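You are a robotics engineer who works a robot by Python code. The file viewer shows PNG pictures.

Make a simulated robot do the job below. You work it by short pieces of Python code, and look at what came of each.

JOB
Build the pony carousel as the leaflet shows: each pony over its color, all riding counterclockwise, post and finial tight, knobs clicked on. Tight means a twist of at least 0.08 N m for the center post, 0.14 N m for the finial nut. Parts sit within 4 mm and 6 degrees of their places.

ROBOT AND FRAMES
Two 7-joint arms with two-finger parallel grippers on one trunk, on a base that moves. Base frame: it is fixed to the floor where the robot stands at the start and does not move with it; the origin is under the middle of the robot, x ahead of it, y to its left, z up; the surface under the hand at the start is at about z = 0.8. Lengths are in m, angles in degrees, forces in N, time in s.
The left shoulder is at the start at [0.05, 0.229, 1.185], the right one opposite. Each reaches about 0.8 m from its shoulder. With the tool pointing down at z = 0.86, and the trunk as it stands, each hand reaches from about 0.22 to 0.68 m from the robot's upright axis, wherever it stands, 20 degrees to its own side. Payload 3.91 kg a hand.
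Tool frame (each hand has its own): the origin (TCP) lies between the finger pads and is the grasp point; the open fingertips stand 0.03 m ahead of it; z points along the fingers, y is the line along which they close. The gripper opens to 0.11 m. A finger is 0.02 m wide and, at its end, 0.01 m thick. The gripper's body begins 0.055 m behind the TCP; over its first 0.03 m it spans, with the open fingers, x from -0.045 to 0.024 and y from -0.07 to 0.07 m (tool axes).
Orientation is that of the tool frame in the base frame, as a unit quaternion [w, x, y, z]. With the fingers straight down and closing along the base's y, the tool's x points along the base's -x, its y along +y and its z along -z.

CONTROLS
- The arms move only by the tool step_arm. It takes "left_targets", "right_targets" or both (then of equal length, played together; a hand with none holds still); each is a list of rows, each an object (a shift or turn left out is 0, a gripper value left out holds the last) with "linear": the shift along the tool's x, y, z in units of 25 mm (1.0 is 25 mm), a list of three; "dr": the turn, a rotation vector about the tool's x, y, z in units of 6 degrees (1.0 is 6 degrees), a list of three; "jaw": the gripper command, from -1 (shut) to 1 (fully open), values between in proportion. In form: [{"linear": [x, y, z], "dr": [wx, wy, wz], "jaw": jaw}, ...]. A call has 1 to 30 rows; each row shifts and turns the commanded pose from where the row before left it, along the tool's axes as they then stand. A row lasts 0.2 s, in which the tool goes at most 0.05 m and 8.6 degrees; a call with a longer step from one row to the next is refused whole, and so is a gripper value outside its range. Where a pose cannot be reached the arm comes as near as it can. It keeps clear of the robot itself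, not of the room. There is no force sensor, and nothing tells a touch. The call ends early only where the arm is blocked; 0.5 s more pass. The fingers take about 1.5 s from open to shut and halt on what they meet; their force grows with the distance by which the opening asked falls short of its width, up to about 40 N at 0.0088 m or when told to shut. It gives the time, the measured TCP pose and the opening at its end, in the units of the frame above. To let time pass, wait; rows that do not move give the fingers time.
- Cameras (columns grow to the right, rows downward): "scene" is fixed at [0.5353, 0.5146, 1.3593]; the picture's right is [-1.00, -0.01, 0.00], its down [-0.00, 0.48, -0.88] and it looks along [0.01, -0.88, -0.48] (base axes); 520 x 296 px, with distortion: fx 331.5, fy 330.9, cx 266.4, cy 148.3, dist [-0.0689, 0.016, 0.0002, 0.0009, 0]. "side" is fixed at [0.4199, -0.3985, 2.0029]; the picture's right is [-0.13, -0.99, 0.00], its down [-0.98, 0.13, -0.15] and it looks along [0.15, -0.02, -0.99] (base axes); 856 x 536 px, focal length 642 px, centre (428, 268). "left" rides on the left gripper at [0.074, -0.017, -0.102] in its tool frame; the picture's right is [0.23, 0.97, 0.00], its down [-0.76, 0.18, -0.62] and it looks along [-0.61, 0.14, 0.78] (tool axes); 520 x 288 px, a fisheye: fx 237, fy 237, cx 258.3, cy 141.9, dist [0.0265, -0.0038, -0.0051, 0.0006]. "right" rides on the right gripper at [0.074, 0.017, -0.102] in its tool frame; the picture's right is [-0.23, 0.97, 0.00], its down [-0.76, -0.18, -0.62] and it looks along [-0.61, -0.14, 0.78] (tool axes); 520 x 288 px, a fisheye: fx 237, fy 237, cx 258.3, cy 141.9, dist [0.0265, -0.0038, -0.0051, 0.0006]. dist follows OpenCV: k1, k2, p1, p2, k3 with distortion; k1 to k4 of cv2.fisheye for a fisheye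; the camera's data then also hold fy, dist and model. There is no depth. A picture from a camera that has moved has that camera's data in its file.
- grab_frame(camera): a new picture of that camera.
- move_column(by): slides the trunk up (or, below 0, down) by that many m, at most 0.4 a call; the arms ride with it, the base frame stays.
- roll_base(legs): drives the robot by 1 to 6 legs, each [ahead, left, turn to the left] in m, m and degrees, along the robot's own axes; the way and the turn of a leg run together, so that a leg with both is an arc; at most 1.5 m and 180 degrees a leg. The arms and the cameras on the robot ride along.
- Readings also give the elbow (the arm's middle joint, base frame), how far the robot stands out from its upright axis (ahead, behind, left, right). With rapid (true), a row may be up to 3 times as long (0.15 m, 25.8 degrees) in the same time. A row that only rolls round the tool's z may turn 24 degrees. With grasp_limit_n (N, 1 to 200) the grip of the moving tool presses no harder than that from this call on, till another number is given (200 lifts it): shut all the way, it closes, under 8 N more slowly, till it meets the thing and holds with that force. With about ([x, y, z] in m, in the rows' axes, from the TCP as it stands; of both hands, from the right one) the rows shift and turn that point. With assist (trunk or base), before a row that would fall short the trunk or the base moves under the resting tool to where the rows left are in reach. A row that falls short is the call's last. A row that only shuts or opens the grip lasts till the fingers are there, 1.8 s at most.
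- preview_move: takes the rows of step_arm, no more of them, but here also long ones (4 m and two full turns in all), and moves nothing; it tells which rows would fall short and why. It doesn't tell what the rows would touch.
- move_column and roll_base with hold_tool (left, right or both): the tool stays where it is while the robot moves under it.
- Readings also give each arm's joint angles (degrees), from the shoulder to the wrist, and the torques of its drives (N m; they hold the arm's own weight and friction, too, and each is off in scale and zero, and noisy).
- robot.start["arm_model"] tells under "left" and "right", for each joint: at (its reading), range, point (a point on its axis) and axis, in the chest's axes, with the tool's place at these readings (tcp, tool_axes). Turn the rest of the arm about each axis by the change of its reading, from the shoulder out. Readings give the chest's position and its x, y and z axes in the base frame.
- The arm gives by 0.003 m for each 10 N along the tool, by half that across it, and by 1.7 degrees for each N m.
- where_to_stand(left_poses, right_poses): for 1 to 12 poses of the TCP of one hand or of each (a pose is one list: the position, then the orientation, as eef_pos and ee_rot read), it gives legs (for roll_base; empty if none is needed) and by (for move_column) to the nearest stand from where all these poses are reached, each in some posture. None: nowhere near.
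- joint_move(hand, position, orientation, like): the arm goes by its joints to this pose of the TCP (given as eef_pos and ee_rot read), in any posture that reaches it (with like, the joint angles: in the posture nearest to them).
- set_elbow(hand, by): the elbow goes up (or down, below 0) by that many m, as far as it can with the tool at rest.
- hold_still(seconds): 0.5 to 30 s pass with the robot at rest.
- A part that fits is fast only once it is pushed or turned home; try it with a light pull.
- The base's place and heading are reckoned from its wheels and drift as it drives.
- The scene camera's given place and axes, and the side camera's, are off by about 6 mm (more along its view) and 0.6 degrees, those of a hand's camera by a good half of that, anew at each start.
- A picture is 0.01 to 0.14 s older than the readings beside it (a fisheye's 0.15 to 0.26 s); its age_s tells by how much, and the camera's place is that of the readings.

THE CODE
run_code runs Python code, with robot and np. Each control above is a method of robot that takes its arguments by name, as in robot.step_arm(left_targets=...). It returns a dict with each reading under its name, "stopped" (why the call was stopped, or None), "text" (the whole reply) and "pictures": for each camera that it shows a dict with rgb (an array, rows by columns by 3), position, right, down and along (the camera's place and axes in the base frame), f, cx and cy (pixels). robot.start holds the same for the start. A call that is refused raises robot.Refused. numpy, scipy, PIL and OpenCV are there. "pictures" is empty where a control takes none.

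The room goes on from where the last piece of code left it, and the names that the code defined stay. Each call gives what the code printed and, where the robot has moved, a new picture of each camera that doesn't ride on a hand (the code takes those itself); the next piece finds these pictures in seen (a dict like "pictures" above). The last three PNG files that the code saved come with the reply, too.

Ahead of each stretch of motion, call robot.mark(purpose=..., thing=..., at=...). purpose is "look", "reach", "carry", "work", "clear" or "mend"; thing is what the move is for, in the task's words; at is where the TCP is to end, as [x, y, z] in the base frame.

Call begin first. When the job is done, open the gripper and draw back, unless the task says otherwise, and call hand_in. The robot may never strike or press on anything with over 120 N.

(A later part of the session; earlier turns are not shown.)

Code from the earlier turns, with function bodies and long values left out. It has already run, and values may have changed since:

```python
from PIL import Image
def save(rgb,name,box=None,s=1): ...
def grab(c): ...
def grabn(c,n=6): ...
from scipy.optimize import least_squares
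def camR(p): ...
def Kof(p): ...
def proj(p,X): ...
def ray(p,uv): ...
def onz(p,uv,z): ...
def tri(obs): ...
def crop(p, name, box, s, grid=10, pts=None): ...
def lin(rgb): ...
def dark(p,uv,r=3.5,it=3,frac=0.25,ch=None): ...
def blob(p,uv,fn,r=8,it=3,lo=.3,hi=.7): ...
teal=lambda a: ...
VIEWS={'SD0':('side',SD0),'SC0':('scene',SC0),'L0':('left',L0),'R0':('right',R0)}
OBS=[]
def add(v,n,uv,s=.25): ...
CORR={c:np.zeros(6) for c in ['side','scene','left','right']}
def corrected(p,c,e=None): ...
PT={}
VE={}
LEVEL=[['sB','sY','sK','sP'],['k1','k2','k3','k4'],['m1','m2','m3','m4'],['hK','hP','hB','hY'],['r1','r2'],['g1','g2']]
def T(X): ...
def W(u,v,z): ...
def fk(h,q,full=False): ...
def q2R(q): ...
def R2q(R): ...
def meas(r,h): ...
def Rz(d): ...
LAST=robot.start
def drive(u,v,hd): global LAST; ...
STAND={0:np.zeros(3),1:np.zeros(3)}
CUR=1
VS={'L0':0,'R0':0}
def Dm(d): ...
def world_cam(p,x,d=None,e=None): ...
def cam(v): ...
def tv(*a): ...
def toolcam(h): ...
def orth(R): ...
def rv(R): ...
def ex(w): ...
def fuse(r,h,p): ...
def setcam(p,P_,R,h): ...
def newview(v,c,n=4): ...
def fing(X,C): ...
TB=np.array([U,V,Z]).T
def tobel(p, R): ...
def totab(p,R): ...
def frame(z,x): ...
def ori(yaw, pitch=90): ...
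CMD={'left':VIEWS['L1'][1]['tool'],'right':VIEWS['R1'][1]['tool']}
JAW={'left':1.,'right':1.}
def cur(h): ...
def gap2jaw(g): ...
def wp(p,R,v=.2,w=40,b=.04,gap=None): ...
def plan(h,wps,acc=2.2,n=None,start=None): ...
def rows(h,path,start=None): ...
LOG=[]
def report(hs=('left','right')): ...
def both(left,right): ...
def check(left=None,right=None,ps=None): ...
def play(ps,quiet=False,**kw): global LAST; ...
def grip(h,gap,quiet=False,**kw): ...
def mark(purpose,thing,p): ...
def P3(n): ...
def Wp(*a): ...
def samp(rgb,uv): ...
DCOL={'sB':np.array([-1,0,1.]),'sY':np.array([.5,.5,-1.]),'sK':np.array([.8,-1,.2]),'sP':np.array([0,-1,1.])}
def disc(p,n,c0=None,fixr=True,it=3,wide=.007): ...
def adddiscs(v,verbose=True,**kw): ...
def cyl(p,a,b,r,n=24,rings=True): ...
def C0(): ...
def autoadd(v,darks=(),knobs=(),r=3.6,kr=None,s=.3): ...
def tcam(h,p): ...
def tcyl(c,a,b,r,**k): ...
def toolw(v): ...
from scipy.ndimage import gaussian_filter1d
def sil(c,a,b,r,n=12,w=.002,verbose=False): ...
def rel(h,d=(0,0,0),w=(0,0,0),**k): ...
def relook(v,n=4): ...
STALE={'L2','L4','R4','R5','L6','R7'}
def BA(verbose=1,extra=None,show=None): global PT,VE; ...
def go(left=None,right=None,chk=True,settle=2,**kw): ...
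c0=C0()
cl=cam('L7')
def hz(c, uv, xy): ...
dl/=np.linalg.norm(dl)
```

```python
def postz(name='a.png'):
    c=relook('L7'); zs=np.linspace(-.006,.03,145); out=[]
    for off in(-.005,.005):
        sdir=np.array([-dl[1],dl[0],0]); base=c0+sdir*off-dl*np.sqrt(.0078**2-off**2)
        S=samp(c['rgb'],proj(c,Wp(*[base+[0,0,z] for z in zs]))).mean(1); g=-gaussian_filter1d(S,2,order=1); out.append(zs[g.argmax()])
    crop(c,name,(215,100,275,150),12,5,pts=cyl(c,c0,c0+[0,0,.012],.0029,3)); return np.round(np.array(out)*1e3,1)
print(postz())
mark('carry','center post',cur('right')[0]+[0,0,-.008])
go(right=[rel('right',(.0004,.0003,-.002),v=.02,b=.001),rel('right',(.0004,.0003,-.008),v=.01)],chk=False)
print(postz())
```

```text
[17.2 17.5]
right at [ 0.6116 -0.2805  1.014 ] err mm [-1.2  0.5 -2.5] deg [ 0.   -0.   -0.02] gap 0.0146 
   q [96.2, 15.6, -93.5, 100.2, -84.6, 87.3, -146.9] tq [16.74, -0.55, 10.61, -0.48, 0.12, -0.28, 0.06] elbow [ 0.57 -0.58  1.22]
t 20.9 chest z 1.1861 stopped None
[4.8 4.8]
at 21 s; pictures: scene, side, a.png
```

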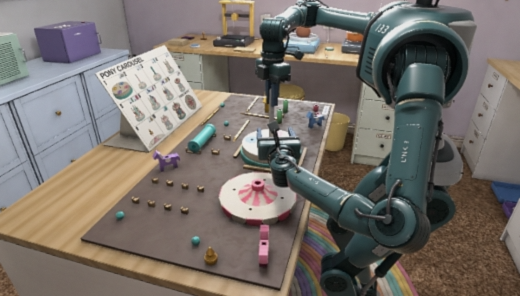

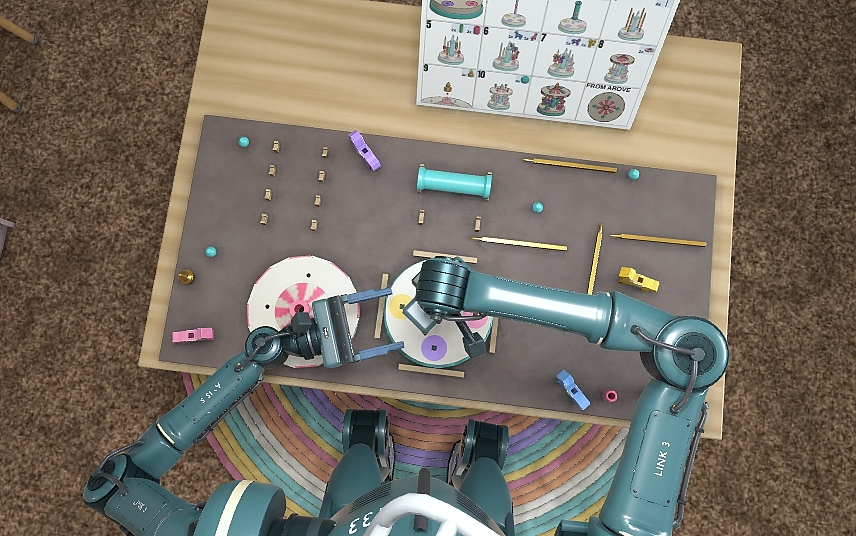

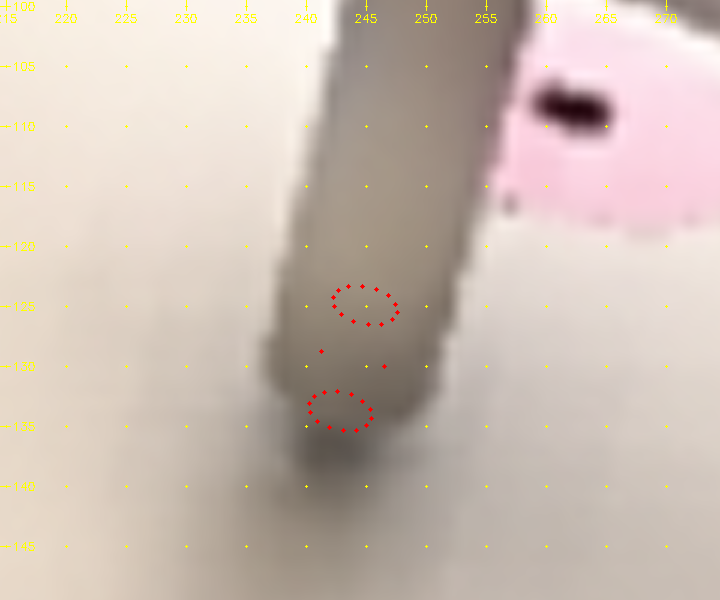

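```python
def roll(h,deg,pre=None,jaw=None,step=22,settle=2,quiet=False,**kw):
    """pure roll about the tool's z, eased in and out"""
    global LAST
    j=JAW[h] if jaw is None else gap2jaw(jaw); n=int(np.ceil(abs(deg)/step))+(1 if abs(deg)>step else 0)
    w=np.ones(n); 
    if n>2: w[0]=w[-1]=.5
    w=w/w.sum()*deg; rs=[]; p,R=CMD[h]
    if pre is not None:
        d=R.T@tobel([0,0,0],np.eye(3))[1]@np.array(pre,float); rs.append({'linear':(d/.025).tolist(),'jaw':j}); p=p+R@d
    rs+=[{'dr':[0,0,float(x/6)],'jaw':j} for x in w]+[{'jaw':j,'linear':[0,0,0]}]*settle
    LAST=robot.step_arm(**{h+'_targets':rs},**kw); CMD[h]=(p,R@Rz(deg)); JAW[h]=j
    LOG.append((dict(CMD),{k_:x for k_,x in LAST.items() if k_!='pictures'},CUR))
    if LAST['stopped'] or np.degrees(np.linalg.norm(rv(meas(LAST,h)[1].T@CMD[h][1])))>3: print('!!',LAST['text']); report([h]); raise RuntimeError('roll ended short')
    if not quiet: report([h])
mark('work','center post',cur('right')[0]+[0,0,-.002])
roll('right',150,pre=(0,0,-.0025),grasp_limit_n=15)
print(postz()); c=relook('L7'); print({n:(T(disc(c,n)['c']-PT[n])*1e3).round(1) for n in('sP','sK')})
```

```text
right at [ 0.611  -0.2806  1.0135] err mm [-1.7  0.5 -0.5] deg [-0.32 -0.02 -0.21] gap 0.015 
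   q [101.4, 15.0, -99.0, 100.1, -80.1, 82.5, 2.6] tq [14.56, -0.67, 8.81, -0.49, 0.19, -0.69, 0.04] elbow [ 0.56 -0.58  1.24]
t 23.2 chest z 1.1843 stopped None
[4.  3.2]
{'sP': array([-0.3,  0.6,  0. ]), 'sK': array([-0.6,  0.9,  0. ])}
at 23 s; pictures: scene, side, a.png
```

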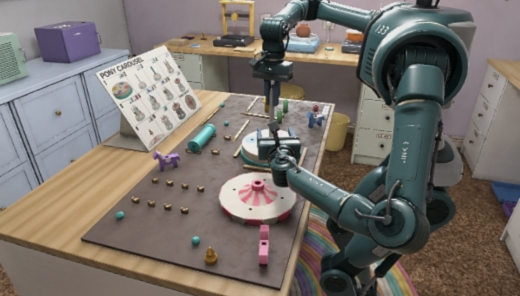

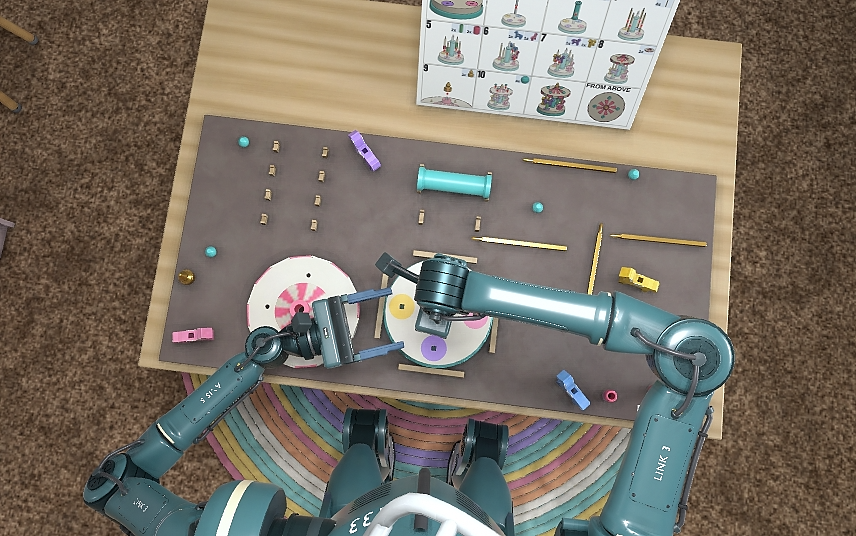

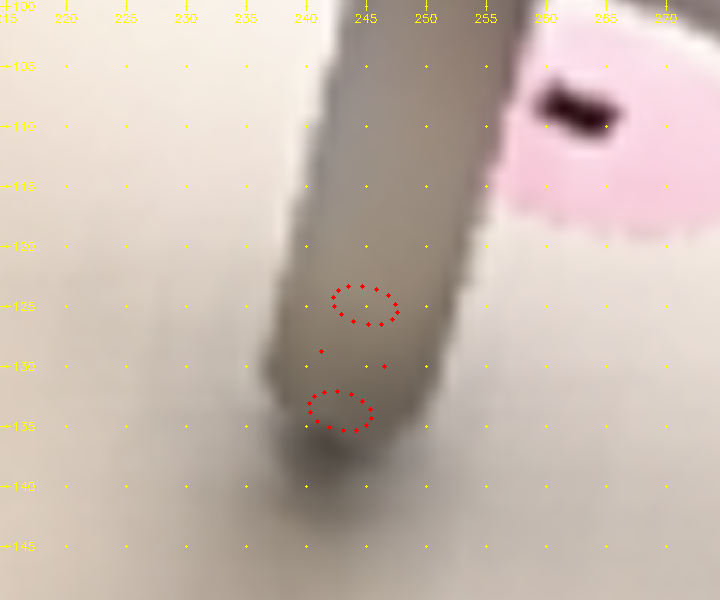

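```python
def plat():
    c=relook('L7'); return {n:(T(disc(c,n)['c']-PT[n])*1e3).round(1)[:2].tolist() for n in('sP','sK','sY')}
roll('right',155,pre=(0,0,-.0005))
print(postz(),plat())
```

```text
right at [ 0.613  -0.2815  1.0144] err mm [ 0.3 -0.5  0.9] deg [ 0.06  0.1  -0.27] gap 0.015 
   q [110.4, 12.8, -109.4, 100.2, -72.2, 72.8, 155.4] tq [14.21, 0.26, 8.01, -1.31, 0.15, -0.48, 0.05] elbow [ 0.55 -0.56  1.29]
t 25.7 chest z 1.1862 stopped None
[-2.  -1.7] {'sP': [-0.3, 0.4], 'sK': [-0.6, 0.9], 'sY': [0.1, 0.7]}
at 26 s; pictures: scene, side, a.png
```

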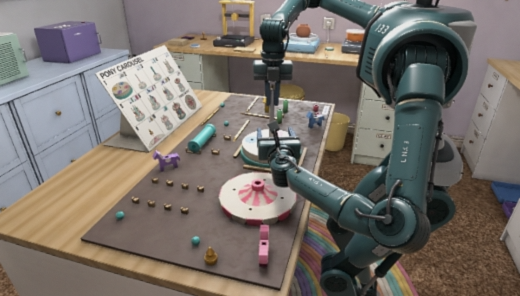

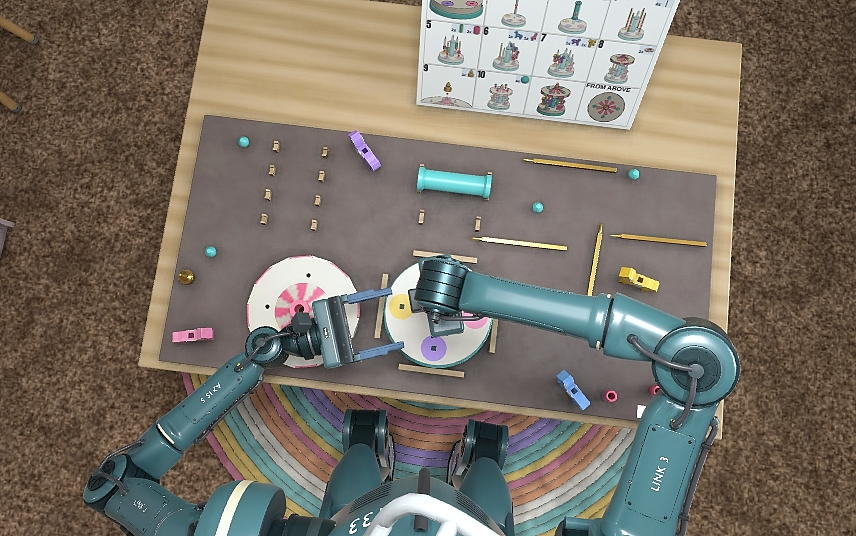

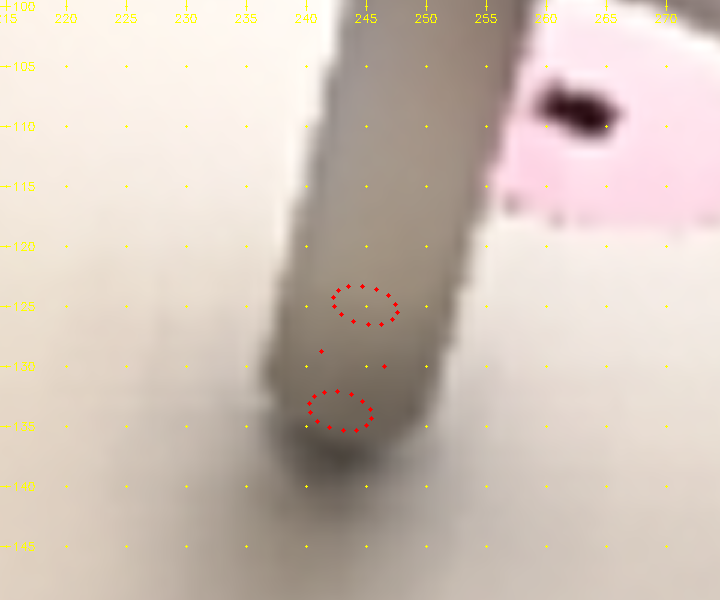

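```python
def strip(ims,name):
    Image.fromarray(np.concatenate(ims,1)).save(name)
def snapL(): return crop(relook('L7'),None,(228,118,260,148),12,5)
def snapR(): return crop(grabn('right',3),None,(230,130,275,172),360/42,10)
S=[snapL()];S2=[snapR()]
grip('right',.027,quiet=True)
S.append(snapL());S2.append(snapR())
roll('right',-312,settle=0)
grip('right',0,quiet=True)
S.append(snapL());S2.append(snapR())
roll('right',312,pre=(0,0,-.0008))
S.append(snapL());S2.append(snapR())
strip(S,'a.png');strip(S2,'b.png');print(plat())
```

```text
right at [ 0.6118 -0.2803  1.0131] err mm [-1.   0.8 -0.4] deg [-0.25 -0.05  0.2 ] gap 0.027 
   q [95.3, 15.7, -92.9, 100.4, -85.3, 87.8, -153.8] tq [14.29, 1.52, 8.11, 0.0, 0.1, -0.04, -0.02] elbow [ 0.57 -0.57  1.21]
t 30.7 chest z 1.1874 stopped None
right at [ 0.6119 -0.2835  1.011 ] err mm [-0.8 -2.5 -1.7] deg [-0.11 -0.2  -0.59] gap 0.0155 
   q [109.1, 13.1, -108.5, 100.2, -73.7, 73.8, 156.2] tq [14.09, -0.17, 7.81, -0.92, 0.2, -0.56, 0.02] elbow [ 0.56 -0.56  1.28]
t 36.9 chest z 1.1874 stopped None
{'sP': [-0.4, 0.8], 'sK': [-0.6, 0.9], 'sY': [-0.0, 0.5]}
at 37 s; pictures: scene, side, a.png, b.png
```

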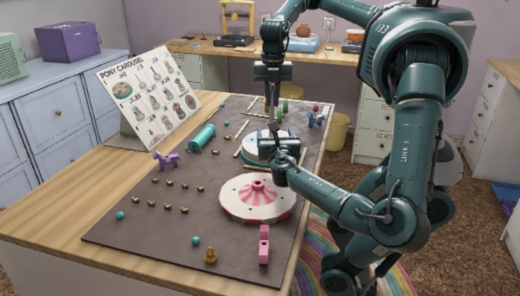

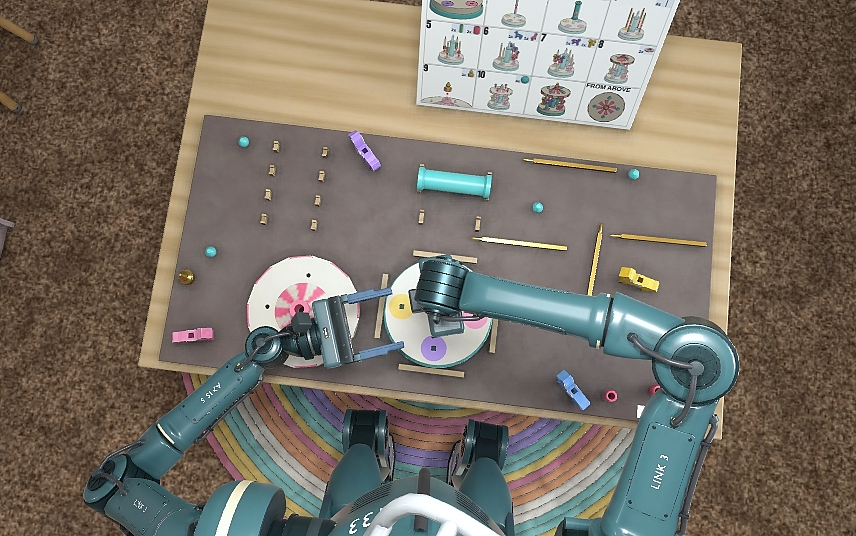

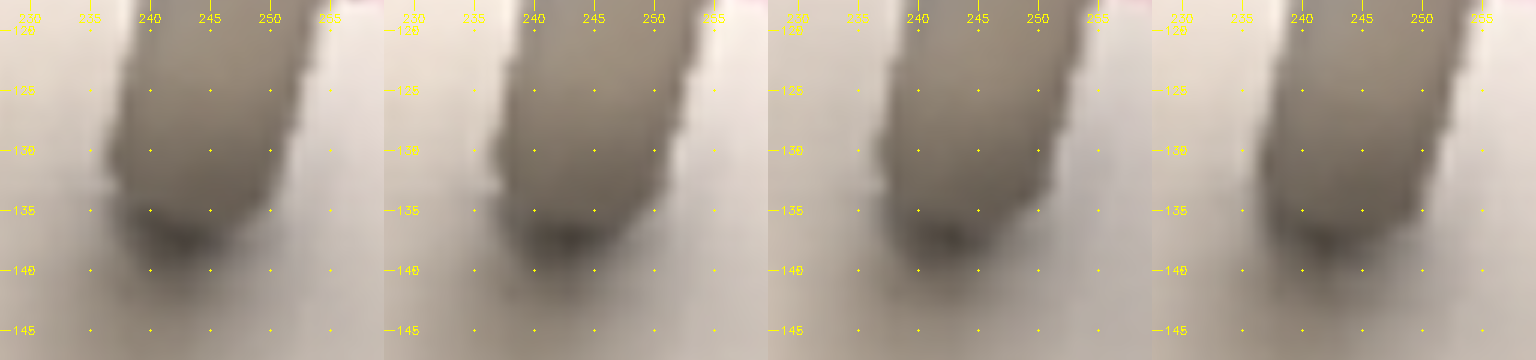

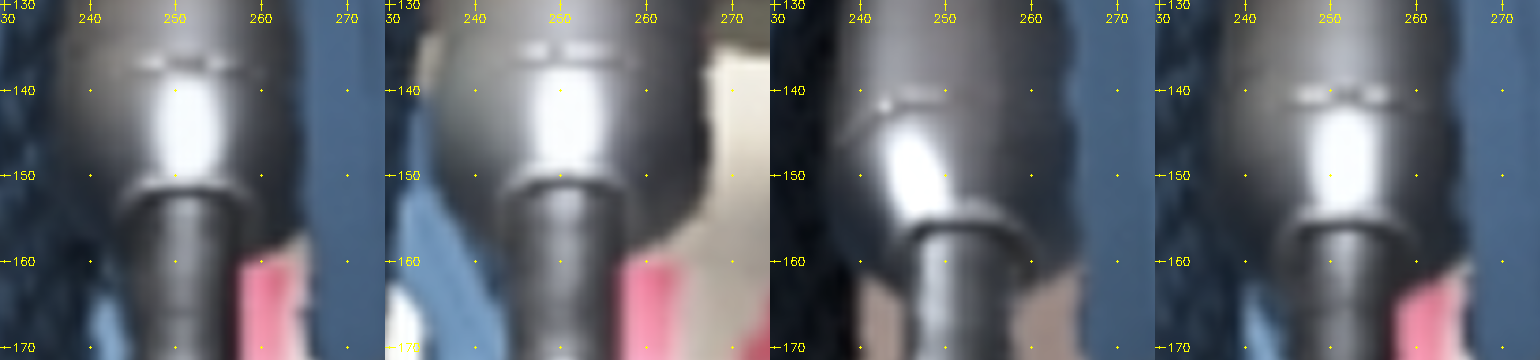

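```python
grip('right',.027,quiet=True)
S=[snapL()];S2=[snapR()]
roll('right',-312,settle=0,pre=(.0006,-.0009,-.0005))
grip('right',0)
S.append(snapL());S2.append(snapR())
roll('right',312,pre=(0,0,-.0008),settle=0)
S.append(snapL());S2.append(snapR())
strip(S,'a.png');strip(S2,'b.png');print(plat())
```

```text
right at [ 0.6133 -0.2804  1.0121] err mm [-0.1  1.5 -0.1] deg [ 0.14 -0.18  0.31] gap 0.0264 
   q [95.9, 15.4, -93.6, 100.0, -84.8, 87.1, -154.1] tq [14.12, 0.03, 7.97, -0.48, 0.03, 0.06, 0.08] elbow [ 0.57 -0.58  1.22]
t 41.2 chest z 1.1848 stopped None
right at [ 0.6134 -0.2805  1.012 ] err mm [ 0.1  1.5 -0.2] deg [ 0.   -0.   -0.16] gap 0.0156 
   q [95.9, 15.4, -93.6, 99.9, -84.8, 87.1, -153.8] tq [14.17, 1.01, 8.04, -0.4, 0.06, 0.02, 0.06] elbow [ 0.57 -0.58  1.22]
t 42.9 chest z 1.1848 stopped None
right at [ 0.6126 -0.281   1.0105] err mm [-0.7  0.9 -0.9] deg [ 0.16  0.04 -0.11] gap 0.0156 
   q [108.3, 13.3, -107.9, 100.1, -74.0, 73.9, 155.7] tq [14.77, 3.03, 6.23, -1.95, -0.27, 0.6, 0.03] elbow [ 0.56 -0.56  1.28]
t 47.0 chest z 1.1869 stopped None
{'sP': [-0.1, 1.0], 'sK': [-0.8, 1.2], 'sY': [0.6, 0.5]}
at 47 s; pictures: scene, side, a.png, b.png
```

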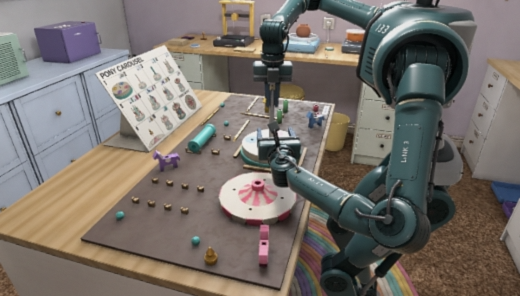

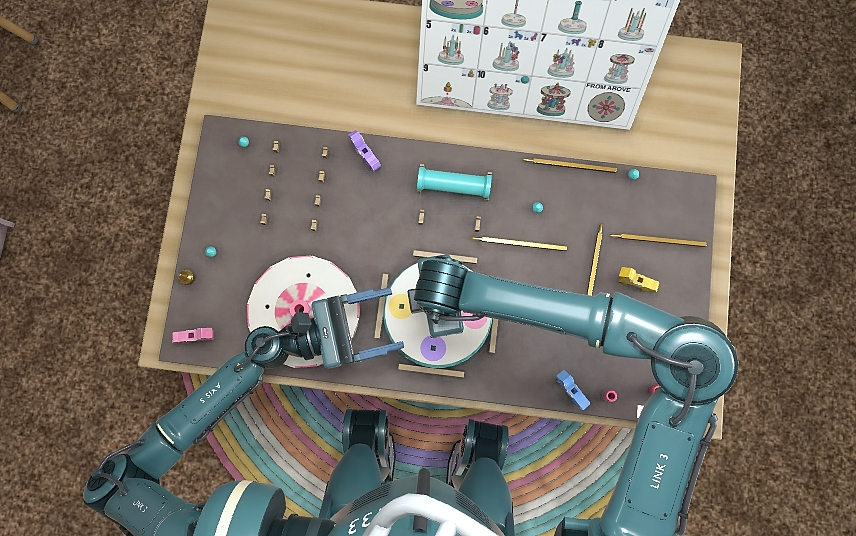

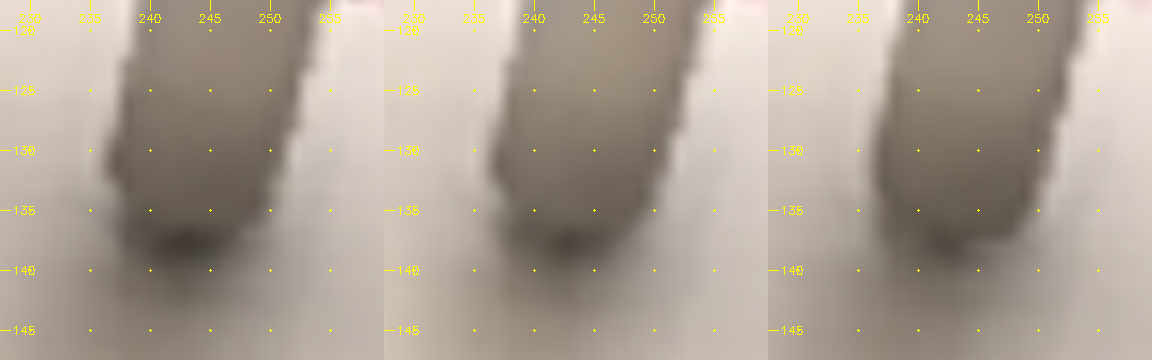

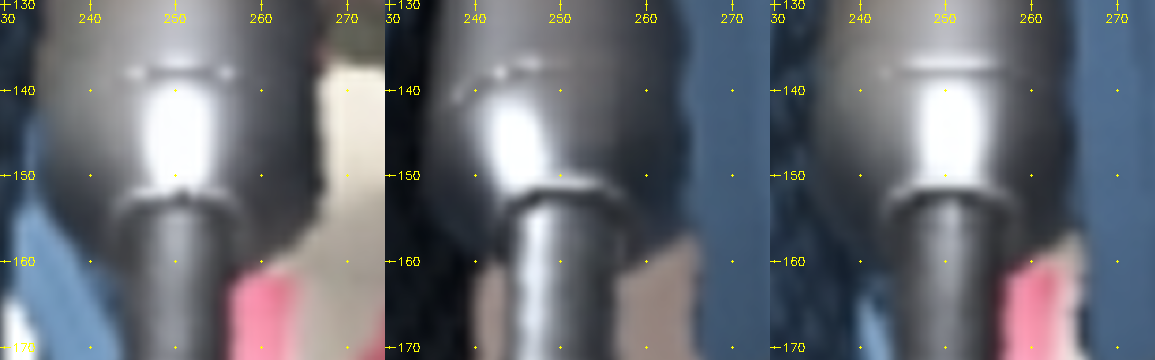

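```python
def fixedcam(c,n=8):
    return corrected(grabn(c,n),c)
sdn=fixedcam('side')
for n in DCOL:
    a=disc(sdn,n);b=disc(cam('SD0'),n)
    if a: print(n,(T(a['c']-b['c'])*1e3).round(2),a['n'])
c=relook('L7',8)
crop(c,'a.png',(225,115,262,148),24,5,pts=cyl(c,c0,c0+[0,0,.02],.0078,6))
newview('R8','right');crop(cam('R8'),'b.png',(150,0,380,150),5,10,pts=proj(cam('R8'),[PT[n] for n in DCOL]))
```

```text
sY [0.34 0.8  0.  ] 56
sK [-0.83  0.8   0.  ] 32
sP [-0.34  1.4   0.  ] 65
at 47 s; pictures: a.png, b.png
```

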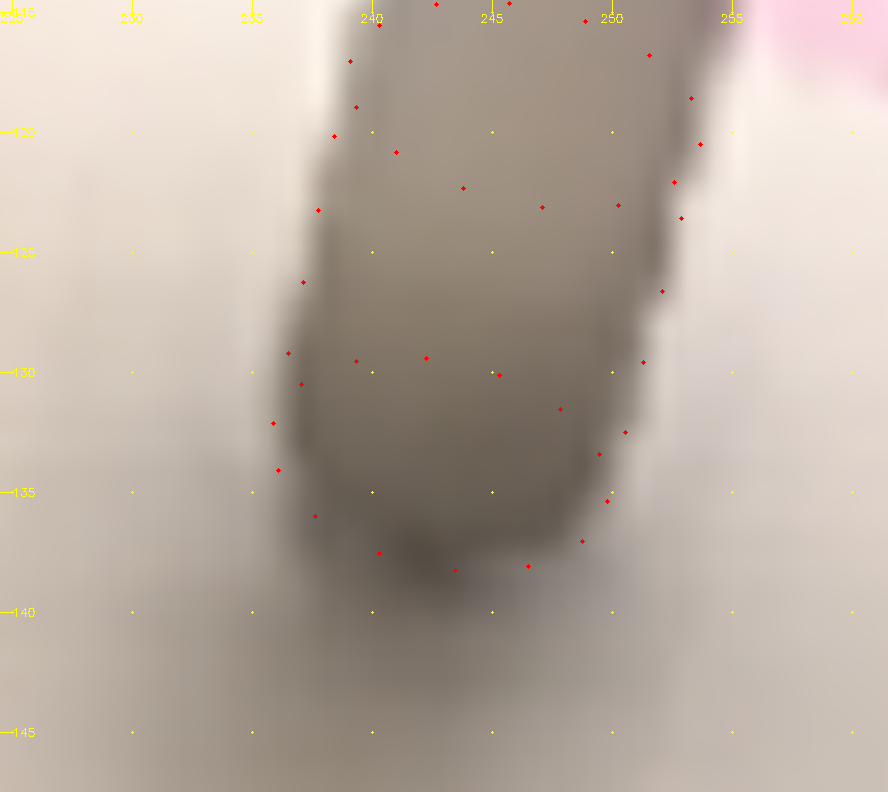

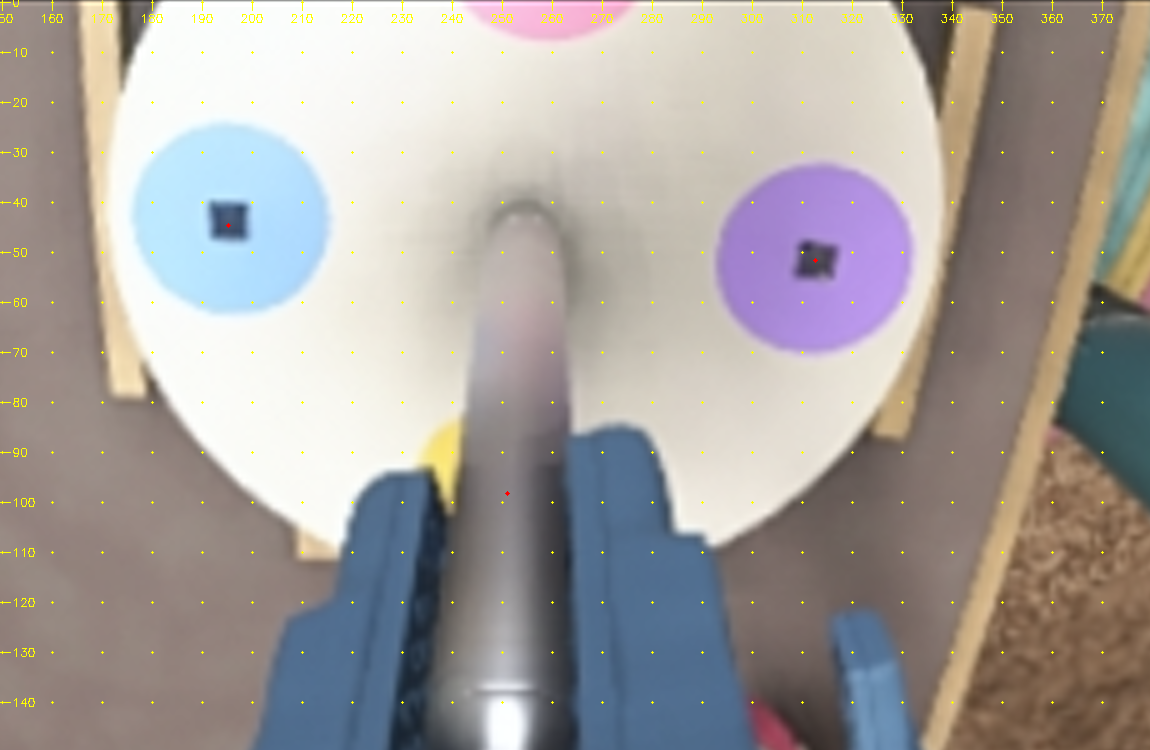

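```python
def rollpath(h,deg,n,d=(0,0,0),gap=None):
    p,R=cur(h); j=JAW[h] if gap is None else gap2jaw(gap); w=np.ones(n); w[0]=w[-1]=.5; a=np.cumsum(w)/w.sum()*deg
    o=[(p+np.array(d),R,j)] if np.any(d) else []
    return o+[(p+np.array(d),R@Rz(x),j) for x in a]
RS=ori(-70,38); hdg=Rz(-70)@[1,0,0]
tipc=c0-hdg*.062                       # lower corners of the fingertips on the platform
ps_=tipc-RS@[-.01,0,.03]
grip('right',.027,quiet=True)
rp=rollpath('right',-312,15,d=(0,0,-.0005))
lp=plan('left',[wp(ps_+[0,0,.012],RS,b=.008),wp(ps_+[0,0,-.002],RS,v=.02)],n=len(rp))
while len(rp)<len(lp): rp.append(rp[-1])
mark('work','center post',ps_)
print(check(ps={'left':lp}))
play({'left':lp,'right':rp})
grip('right',0,quiet=True); report()
newview('L9','left'); crop(cam('L9'),'a.png',(100,0,420,180),4,20,pts=proj(cam('L9'),[PT[n] for n in DCOL]))
```

```text
16 rows: every row is in reach
True
left at [ 0.5849 -0.208   0.8819] err mm [-1.  -0.9  4.3] deg [-0.3  -0.15  0.06] gap 0.0801 
   q [47.3, 56.6, -80.5, 120.5, -113.5, 27.4, -12.5] tq [5.78, 3.87, 3.53, 1.46, -0.07, -0.05, -0.08] elbow [0.39 0.19 1.06]
right at [ 0.6123 -0.2827  1.0112] err mm [-1.  -0.8  0.3] deg [ 0.07 -0.09  0.09] gap 0.0267 
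   q [95.1, 15.9, -93.3, 100.4, -85.5, 87.2, -154.0] tq [14.0, 1.03, 8.12, 0.03, 0.01, 0.09, -0.01] elbow [ 0.57 -0.58  1.22]
t 51.2 chest z 1.1888 stopped None
left at [ 0.5847 -0.2081  0.8819] err mm [-1.2 -0.9  4.3] deg [-0.37 -0.17 -0.12] gap 0.0801 
   q [47.3, 56.6, -80.5, 120.5, -113.5, 27.3, -12.6] tq [6.16, 3.7, 3.74, 1.64, -0.15, 0.01, -0.06] elbow [0.39 0.19 1.06]
right at [ 0.6121 -0.2822  1.0111] err mm [-1.2 -0.3  0.2] deg [ 0.   -0.   -0.06] gap 0.0156 
   q [95.1, 15.8, -93.3, 100.3, -85.5, 87.2, -153.8] tq [15.0, 0.63, 8.37, -0.88, -0.25, -0.12, -0.05] elbow [ 0.57 -0.58  1.21]
t 52.7 chest z 1.1887 stopped None
at 53 s; pictures: scene, side, a.png
```

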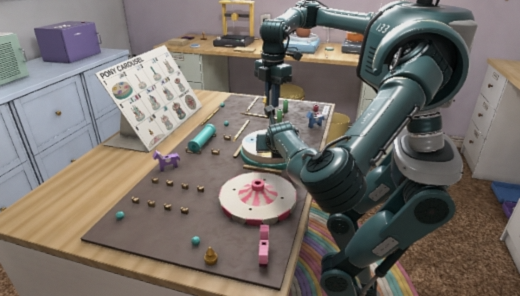

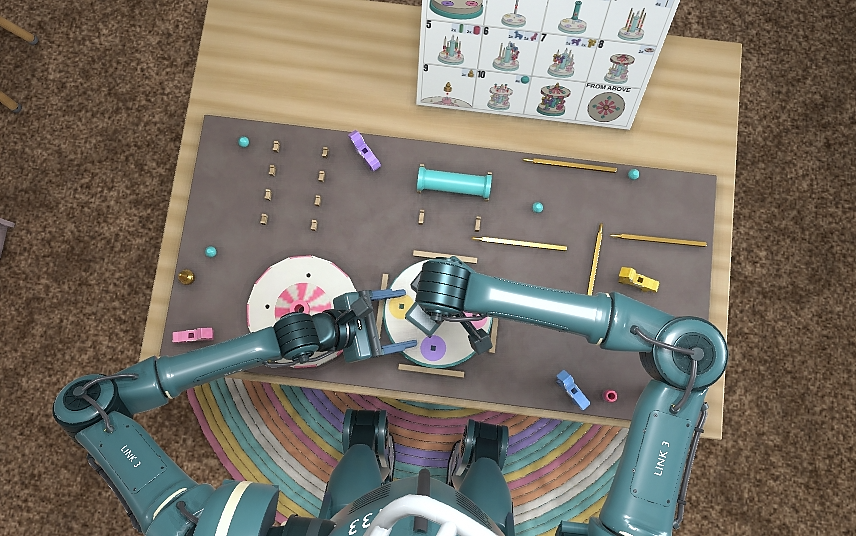

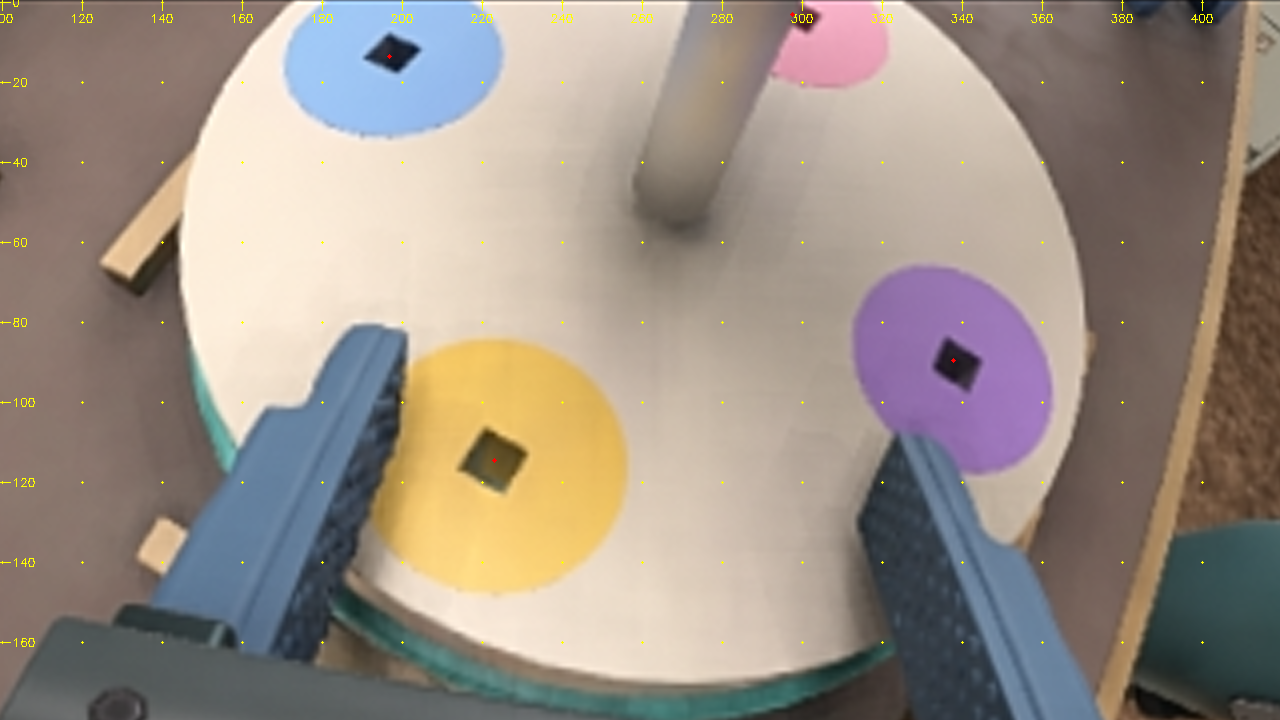

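```python
SN=['sB','sY','sP','sK']
PM=np.array([T(PT[n])-C0() for n in SN]); PM[:,2]=0; print(PM.round(4))
RSK=np.linalg.norm(PM,axis=1).mean(); PM=np.array([[1,0,0],[0,1,0],[-1,0,0],[0,-1,0.]])*RSK
PL=np.r_[C0()+[-.0003,.0008,0],np.radians(-.4)]     # platform: centre (table coords) and turn
def sock(n,pl=None):
    pl=PL if pl is None else pl; return pl[:3]+Rz(np.degrees(pl[3]))@PM[SN.index(n)]
def seeplat(c,fixz=False,tilt=.001,verbose=True,pl0=None):
    """platform pose as this camera sees it"""
    pl0=PL if pl0 is None else pl0; ob=[]
    for n in SN:
        d=disc(c,n,TB@sock(n,pl0))
        if d and d['n']>=20: ob.append((n,d['uv'],.1 if d['n']>60 else .25))
    if not ob: print('no discs'); return None
    def f(x):
        q=corrected(c,np.zeros(6),np.r_[0,0,0,TB@np.r_[x[4:6],0]])
        return np.r_[np.concatenate([(proj(q,TB@sock(n,x[:4]))[0]-uv)/s for n,uv,s in ob]),(x[:4]-pl0)/[.01,.01,1e-5 if fixz else .003,.02],x[4:]/tilt]
    s=least_squares(f,np.r_[pl0,0,0],x_scale=.001); sd=np.sqrt(np.diag(np.linalg.inv(s.jac.T@s.jac)))
    if verbose: print('plat',s.x[:3].round(4),'turn',np.degrees(s.x[3]).round(2),'d mm',((s.x[:3]-pl0[:3])*1e3).round(1),'sd',(sd[:3]*1e3).round(1),[o[0] for o in ob],'cost',round(s.cost,1))
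    return s.x[:4]
pl=seeplat(cam('L9')); seeplat(cam('R8')); seeplat(sdn,True)
Pl,Rl=toolw('L9'); print('tips',T(Pl+Rl@[-.01,.045,.03]),T(Pl+Rl@[-.01,-.045,.03]))
for cm,r,s in LOG:
    C=np.array(r['chest axes']).T; c=np.array(r['chest position'])
    print(r['time'],c[2],*[(h[0],(T(meas(r,h)[0]-cm[h][0])*1e3).round(1),(T(C@fk(h,r[h+'_joint angles'])[0]+c-cm[h][0])*1e3).round(1)) for h in('left','right')])
```

```text
[[ 0.0659 -0.0002  0.    ]
 [ 0.0001  0.0659  0.    ]
 [-0.0658  0.0002  0.    ]
 [-0.0001 -0.0659  0.    ]]
plat [ 0.6123 -0.2814  0.8543] turn -0.77 d mm [-0.5 -0.4  1. ] sd [0.2 0.2 0.2] ['sB', 'sY', 'sP', 'sK'] cost 1.0
plat [ 0.6128 -0.2822  0.8531] turn -0.7 d mm [-0.  -1.2 -0.2] sd [0.3 0.3 0.3] ['sB', 'sP', 'sK'] cost 0.9
plat [ 0.6128 -0.281   0.8533] turn -0.59 d mm [-0.1  0.   0. ] sd [1.1 1.2 0. ] ['sY', 'sP', 'sK'] cost 0.1
tips [ 0.54855671 -0.24007289  0.85492054] [ 0.63321397 -0.20952552  0.8550049 ]
7.1 1.1857 ('l', array([-0.8, -0.5,  1. ]), array([-0.7, -0.4,  0. ])) ('r', array([ 0.6, -0.4,  0.2]), array([-0.7,  0.4,  0.3]))
8.4 1.1857 ('l', array([-0.5, -1.8,  0.1]), array([-0.6, -1.4, -0.3])) ('r', array([ 0.6, -0.4,  0.3]), array([-0.7,  0.4,  0.3]))
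9.4 1.1856 ('l', array([-0.9, -1.9, -0.2]), array([-0.7, -1.5, -0.3])) ('r', array([-0.7, -0.2, -0.1]), array([-0.8,  0.3,  0.2]))
13.3 1.1855 ('l', array([ 0.3, -0.1, -1.2]), array([-0.1, -0.4, -0.3])) ('r', array([ 0.8,  0.3, -1.9]), array([-0.9, -0.1, -1.1]))
15.2 1.1855 ('l', array([ 0.4,  0.1, -1.3]), array([ 0.1, -0.1, -0.7])) ('r', array([ 0.5,  0.4, -0.7]), array([-0.3, -0.6, -1. ]))
15.9 1.1855 ('l', array([ 0.5, -0.2, -1.6]), array([-0.2, -0.4, -1.2])) ('r', array([ 0.3,  0.3, -0.2]), array([-0.5, -0.3,  0.2]))
16.7 1.1855 ('l', array([ 0.6, -0.2, -1. ]), array([ 0.1,  0. , -0.4])) ('r', array([ 0.5,  0. , -0.9]), array([-0.1, -0.7, -1. ]))
18.3 1.1855 ('l', array([ 0.1, -1.3, -1.5]), array([-0.5, -1.1, -1.1])) ('r', array([ 0.6,  0.1, -0.8]), array([-0.3, -0.6, -1. ]))
19.1 1.1863 ('l', array([ 0.2, -1.6, -1.4]), array([-0.9, -1.7, -1.1])) ('r', array([ 0.3, -0.7, -0.5]), array([-0.7, -0.6, -0.7]))
20.9 1.1861 ('l', array([ 0.3, -1.8, -1.7]), array([-0.7, -1.9, -1.4])) ('r', array([-1.2,  0.5, -2.5]), array([-0.6, -0.4, -1.8]))
23.2 1.1843 ('l', array([-0.8, -2.4, -1.8]), array([ 0.5, -2.2, -1.2])) ('r', array([-1.7,  0.5, -0.5]), array([ 0.1, -0.5,  0.4]))
25.7 1.1862 ('l', array([-0.9, -2.3, -1.8]), array([-0.8, -1.1, -1.2])) ('r', array([ 0.3, -0.5,  0.9]), array([-1. ,  0.9,  0.7]))
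27.1 1.1862 ('l', array([-0.9, -2.1, -1.8]), array([-0.8, -0.8, -1.2])) ('r', array([-1.6,  0.9, -1.2]), array([-2.4,  1.4, -0.9]))
30.7 1.1874 ('l', array([-0.9, -2. , -1.8]), array([-1.1, -0.9, -0.3])) ('r', array([-1. ,  0.8, -0.4]), array([-2. ,  0.5,  0.3]))
32.4 1.1874 ('l', array([-0.8, -2.4, -1.8]), array([-1. , -1.2, -0.3])) ('r', array([-0.8, -2.8, -2. ]), array([-1.4,  0. , -0.8]))
36.9 1.1874 ('l', array([-0.8, -2.3, -1.8]), array([-1.1, -1.2, -0.3])) ('r', array([-0.8, -2.5, -1.7]), array([-0.5, -0.1, -0.3]))
37.4 1.1873 ('l', array([-0.9, -2. , -1.8]), array([-1.1, -0.9, -0.4])) ('r', array([-0.5,  0.1, -0.4]), array([-1.2,  1.2, -0.6]))
41.2 1.1848 ('l', array([-0.9, -2.1, -1.7]), array([-1.2, -1.3, -0.7])) ('r', array([-0.1,  1.5, -0.1]), array([-1.7,  2.5, -1.1]))
42.9 1.1848 ('l', array([-0.9, -2.1, -1.8]), array([-1.2, -1.3, -0.7])) ('r', array([ 0. ,  1.5, -0.2]), array([-1.1,  2.4, -1. ]))
47.0 1.1869 ('l', array([-0.4, -1.9, -0.8]), array([-0.4, -2.7, -0.8])) ('r', array([-0.7,  0.9, -0.9]), array([-0.9,  0.8, -0.9]))
47.6 1.1869 ('l', array([-0.2, -2.3, -0.8]), array([-0.2, -2.5, -1.1])) ('r', array([ 0.4,  1.3, -0.7]), array([ 0.5, -0.3, -0.2]))
51.2 1.1888 ('l', array([-1. , -0.9,  4.3]), array([-0.4, -1.5,  3.7])) ('r', array([-1. , -0.8,  0.3]), array([-1. , -0.9,  1.1]))
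52.7 1.1887 ('l', array([-1.2, -0.9,  4.3]), array([-0.4, -1.8,  4. ])) ('r', array([-1.2, -0.3,  0.2]), array([-1. , -0.5,  1.1]))
at 53 s; pictures: none, as the robot has not moved
```

```python
def snapL(): return crop(grabn('left',4),None,(250,30,290,68),12,5)
S=[snapL()];S2=[snapR()]
mark('work','center post',cur('right')[0])
roll('right',156,pre=(0,0,-.0004),settle=0)
S.append(snapL());S2.append(snapR()); seeplat(relook('L9'))
roll('right',156,settle=0)
S.append(snapL());S2.append(snapR()); seeplat(relook('L9'))
strip(S,'a.png');strip(S2,'b.png')
```

```text
right at [ 0.6122 -0.2817  1.011 ] err mm [-1.2  0.2  0.5] deg [ 0.   -0.   -0.23] gap 0.0153 
   q [100.5, 15.1, -98.9, 100.1, -81.0, 82.2, 1.5] tq [14.0, 1.55, 6.15, -0.83, 0.0, 0.51, 0.0] elbow [ 0.56 -0.58  1.24]
t 55.2 chest z 1.1859 stopped None
plat [ 0.6121 -0.2817  0.8542] turn -0.79 d mm [-0.7 -0.7  0.9] sd [0.1 0.2 0.2] ['sB', 'sY', 'sP', 'sK'] cost 0.3
right at [ 0.6132 -0.282   1.0106] err mm [-0.2 -0.   0.1] deg [ 0.1  -0.06 -0.11] gap 0.0153 
   q [108.5, 13.3, -108.2, 100.2, -74.1, 73.9, 155.7] tq [13.76, 0.37, 6.66, -0.77, 0.12, -0.14, 0.06] elbow [ 0.56 -0.57  1.28]
t 57.4 chest z 1.1864 stopped None
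plat [ 0.612  -0.2816  0.8543] turn -0.83 d mm [-0.9 -0.6  1. ] sd [0.2 0.2 0.2] ['sB', 'sY', 'sP', 'sK'] cost 0.4
at 57 s; pictures: scene, side, a.png, b.png
```

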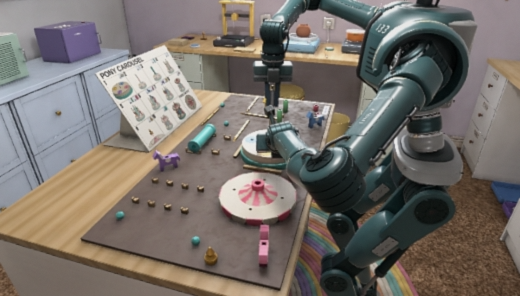

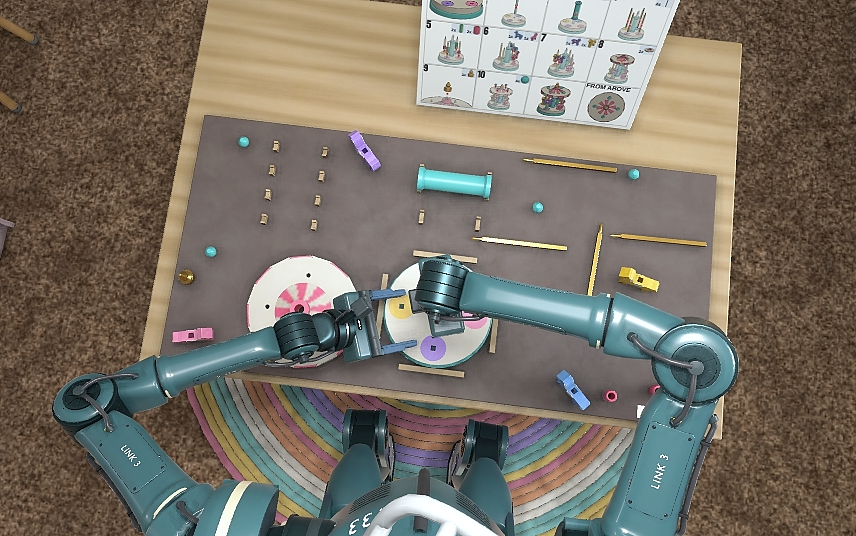

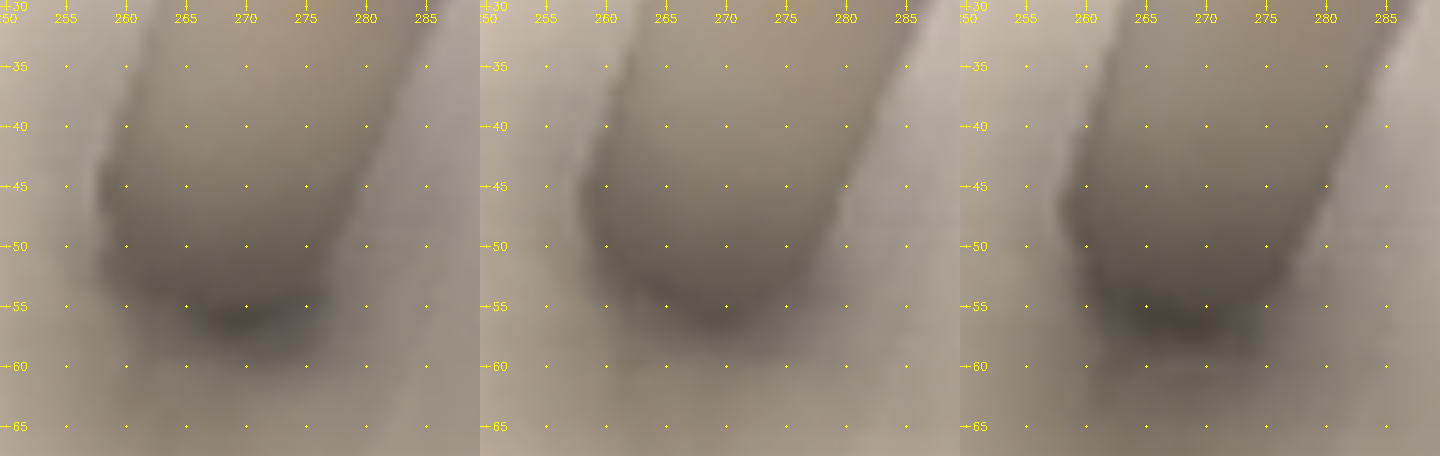

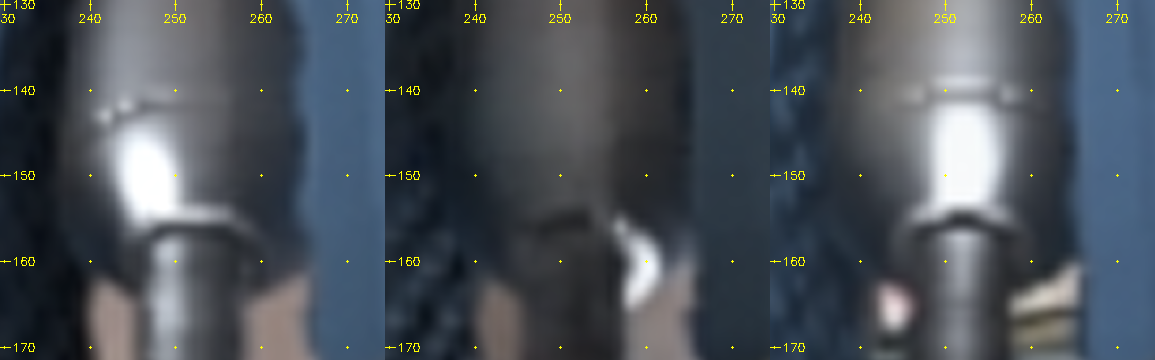

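```python
grip('right',.030,quiet=True)
A=dict(sc=grabn('scene',16),l=grabn('left',12),r=newview('R10','right',8))
roll('right',-312,settle=0,pre=(.0003,-.0003,-.0003),quiet=True)
grip('right',0)
roll('right',312,pre=(0,0,-.0004),settle=0)
grip('right',.030)
B=dict(sc=grabn('scene',16),l=grabn('left',12),r=newview('R11','right',8))
strip([crop(x['sc'],None,(262,76,284,100),24,5) for x in(A,B)],'a.png')
strip([crop(x['l'],None,(250,34,290,64),18,5) for x in(A,B)],'b.png')
strip([crop(x['r'],None,(225,125,280,180),12,5) for x in(A,B)],'c.png')
for v in('R10','R11'): seeplat(cam(v))
```

```text
right at [ 0.6125 -0.281   1.0101] err mm [-1.1  1.2 -0.1] deg [0.09 0.07 0.09] gap 0.0156 
   q [95.4, 15.8, -93.3, 100.2, -85.1, 87.3, -154.0] tq [14.03, 1.16, 7.38, -0.56, -0.28, -0.16, 0.04] elbow [ 0.57 -0.58  1.22]
t 63.6 chest z 1.1851 stopped None
right at [ 0.6123 -0.2816  1.0088] err mm [-1.3  0.7 -1. ] deg [-0.16 -0.04  0.22] gap 0.0155 
   q [107.8, 13.5, -107.2, 100.2, -74.8, 74.9, 155.7] tq [13.05, 1.66, 6.47, -0.74, 0.11, 0.2, 0.02] elbow [ 0.56 -0.57  1.28]
t 67.6 chest z 1.1849 stopped None
right at [ 0.6118 -0.2808  1.0071] err mm [-1.8  1.5 -2.7] deg [-0.16 -0.04  0.22] gap 0.0309 
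   q [107.7, 13.4, -107.3, 100.3, -74.9, 74.8, 155.8] tq [14.08, 1.43, 7.57, -0.97, 0.03, -0.02, 0.0] elbow [ 0.56 -0.57  1.27]
t 68.2 chest z 1.1849 stopped None
plat [ 0.612  -0.2818  0.8526] turn -0.62 d mm [-0.9 -0.8 -0.7] sd [0.3 0.3 0.3] ['sB', 'sP', 'sK'] cost 0.7
plat [ 0.6128 -0.2803  0.852 ] turn -0.63 d mm [-0.1  0.7 -1.3] sd [0.3 0.3 0.3] ['sB', 'sP', 'sK'] cost 0.7
at 68 s; pictures: scene, side, a.png, b.png, c.png
```

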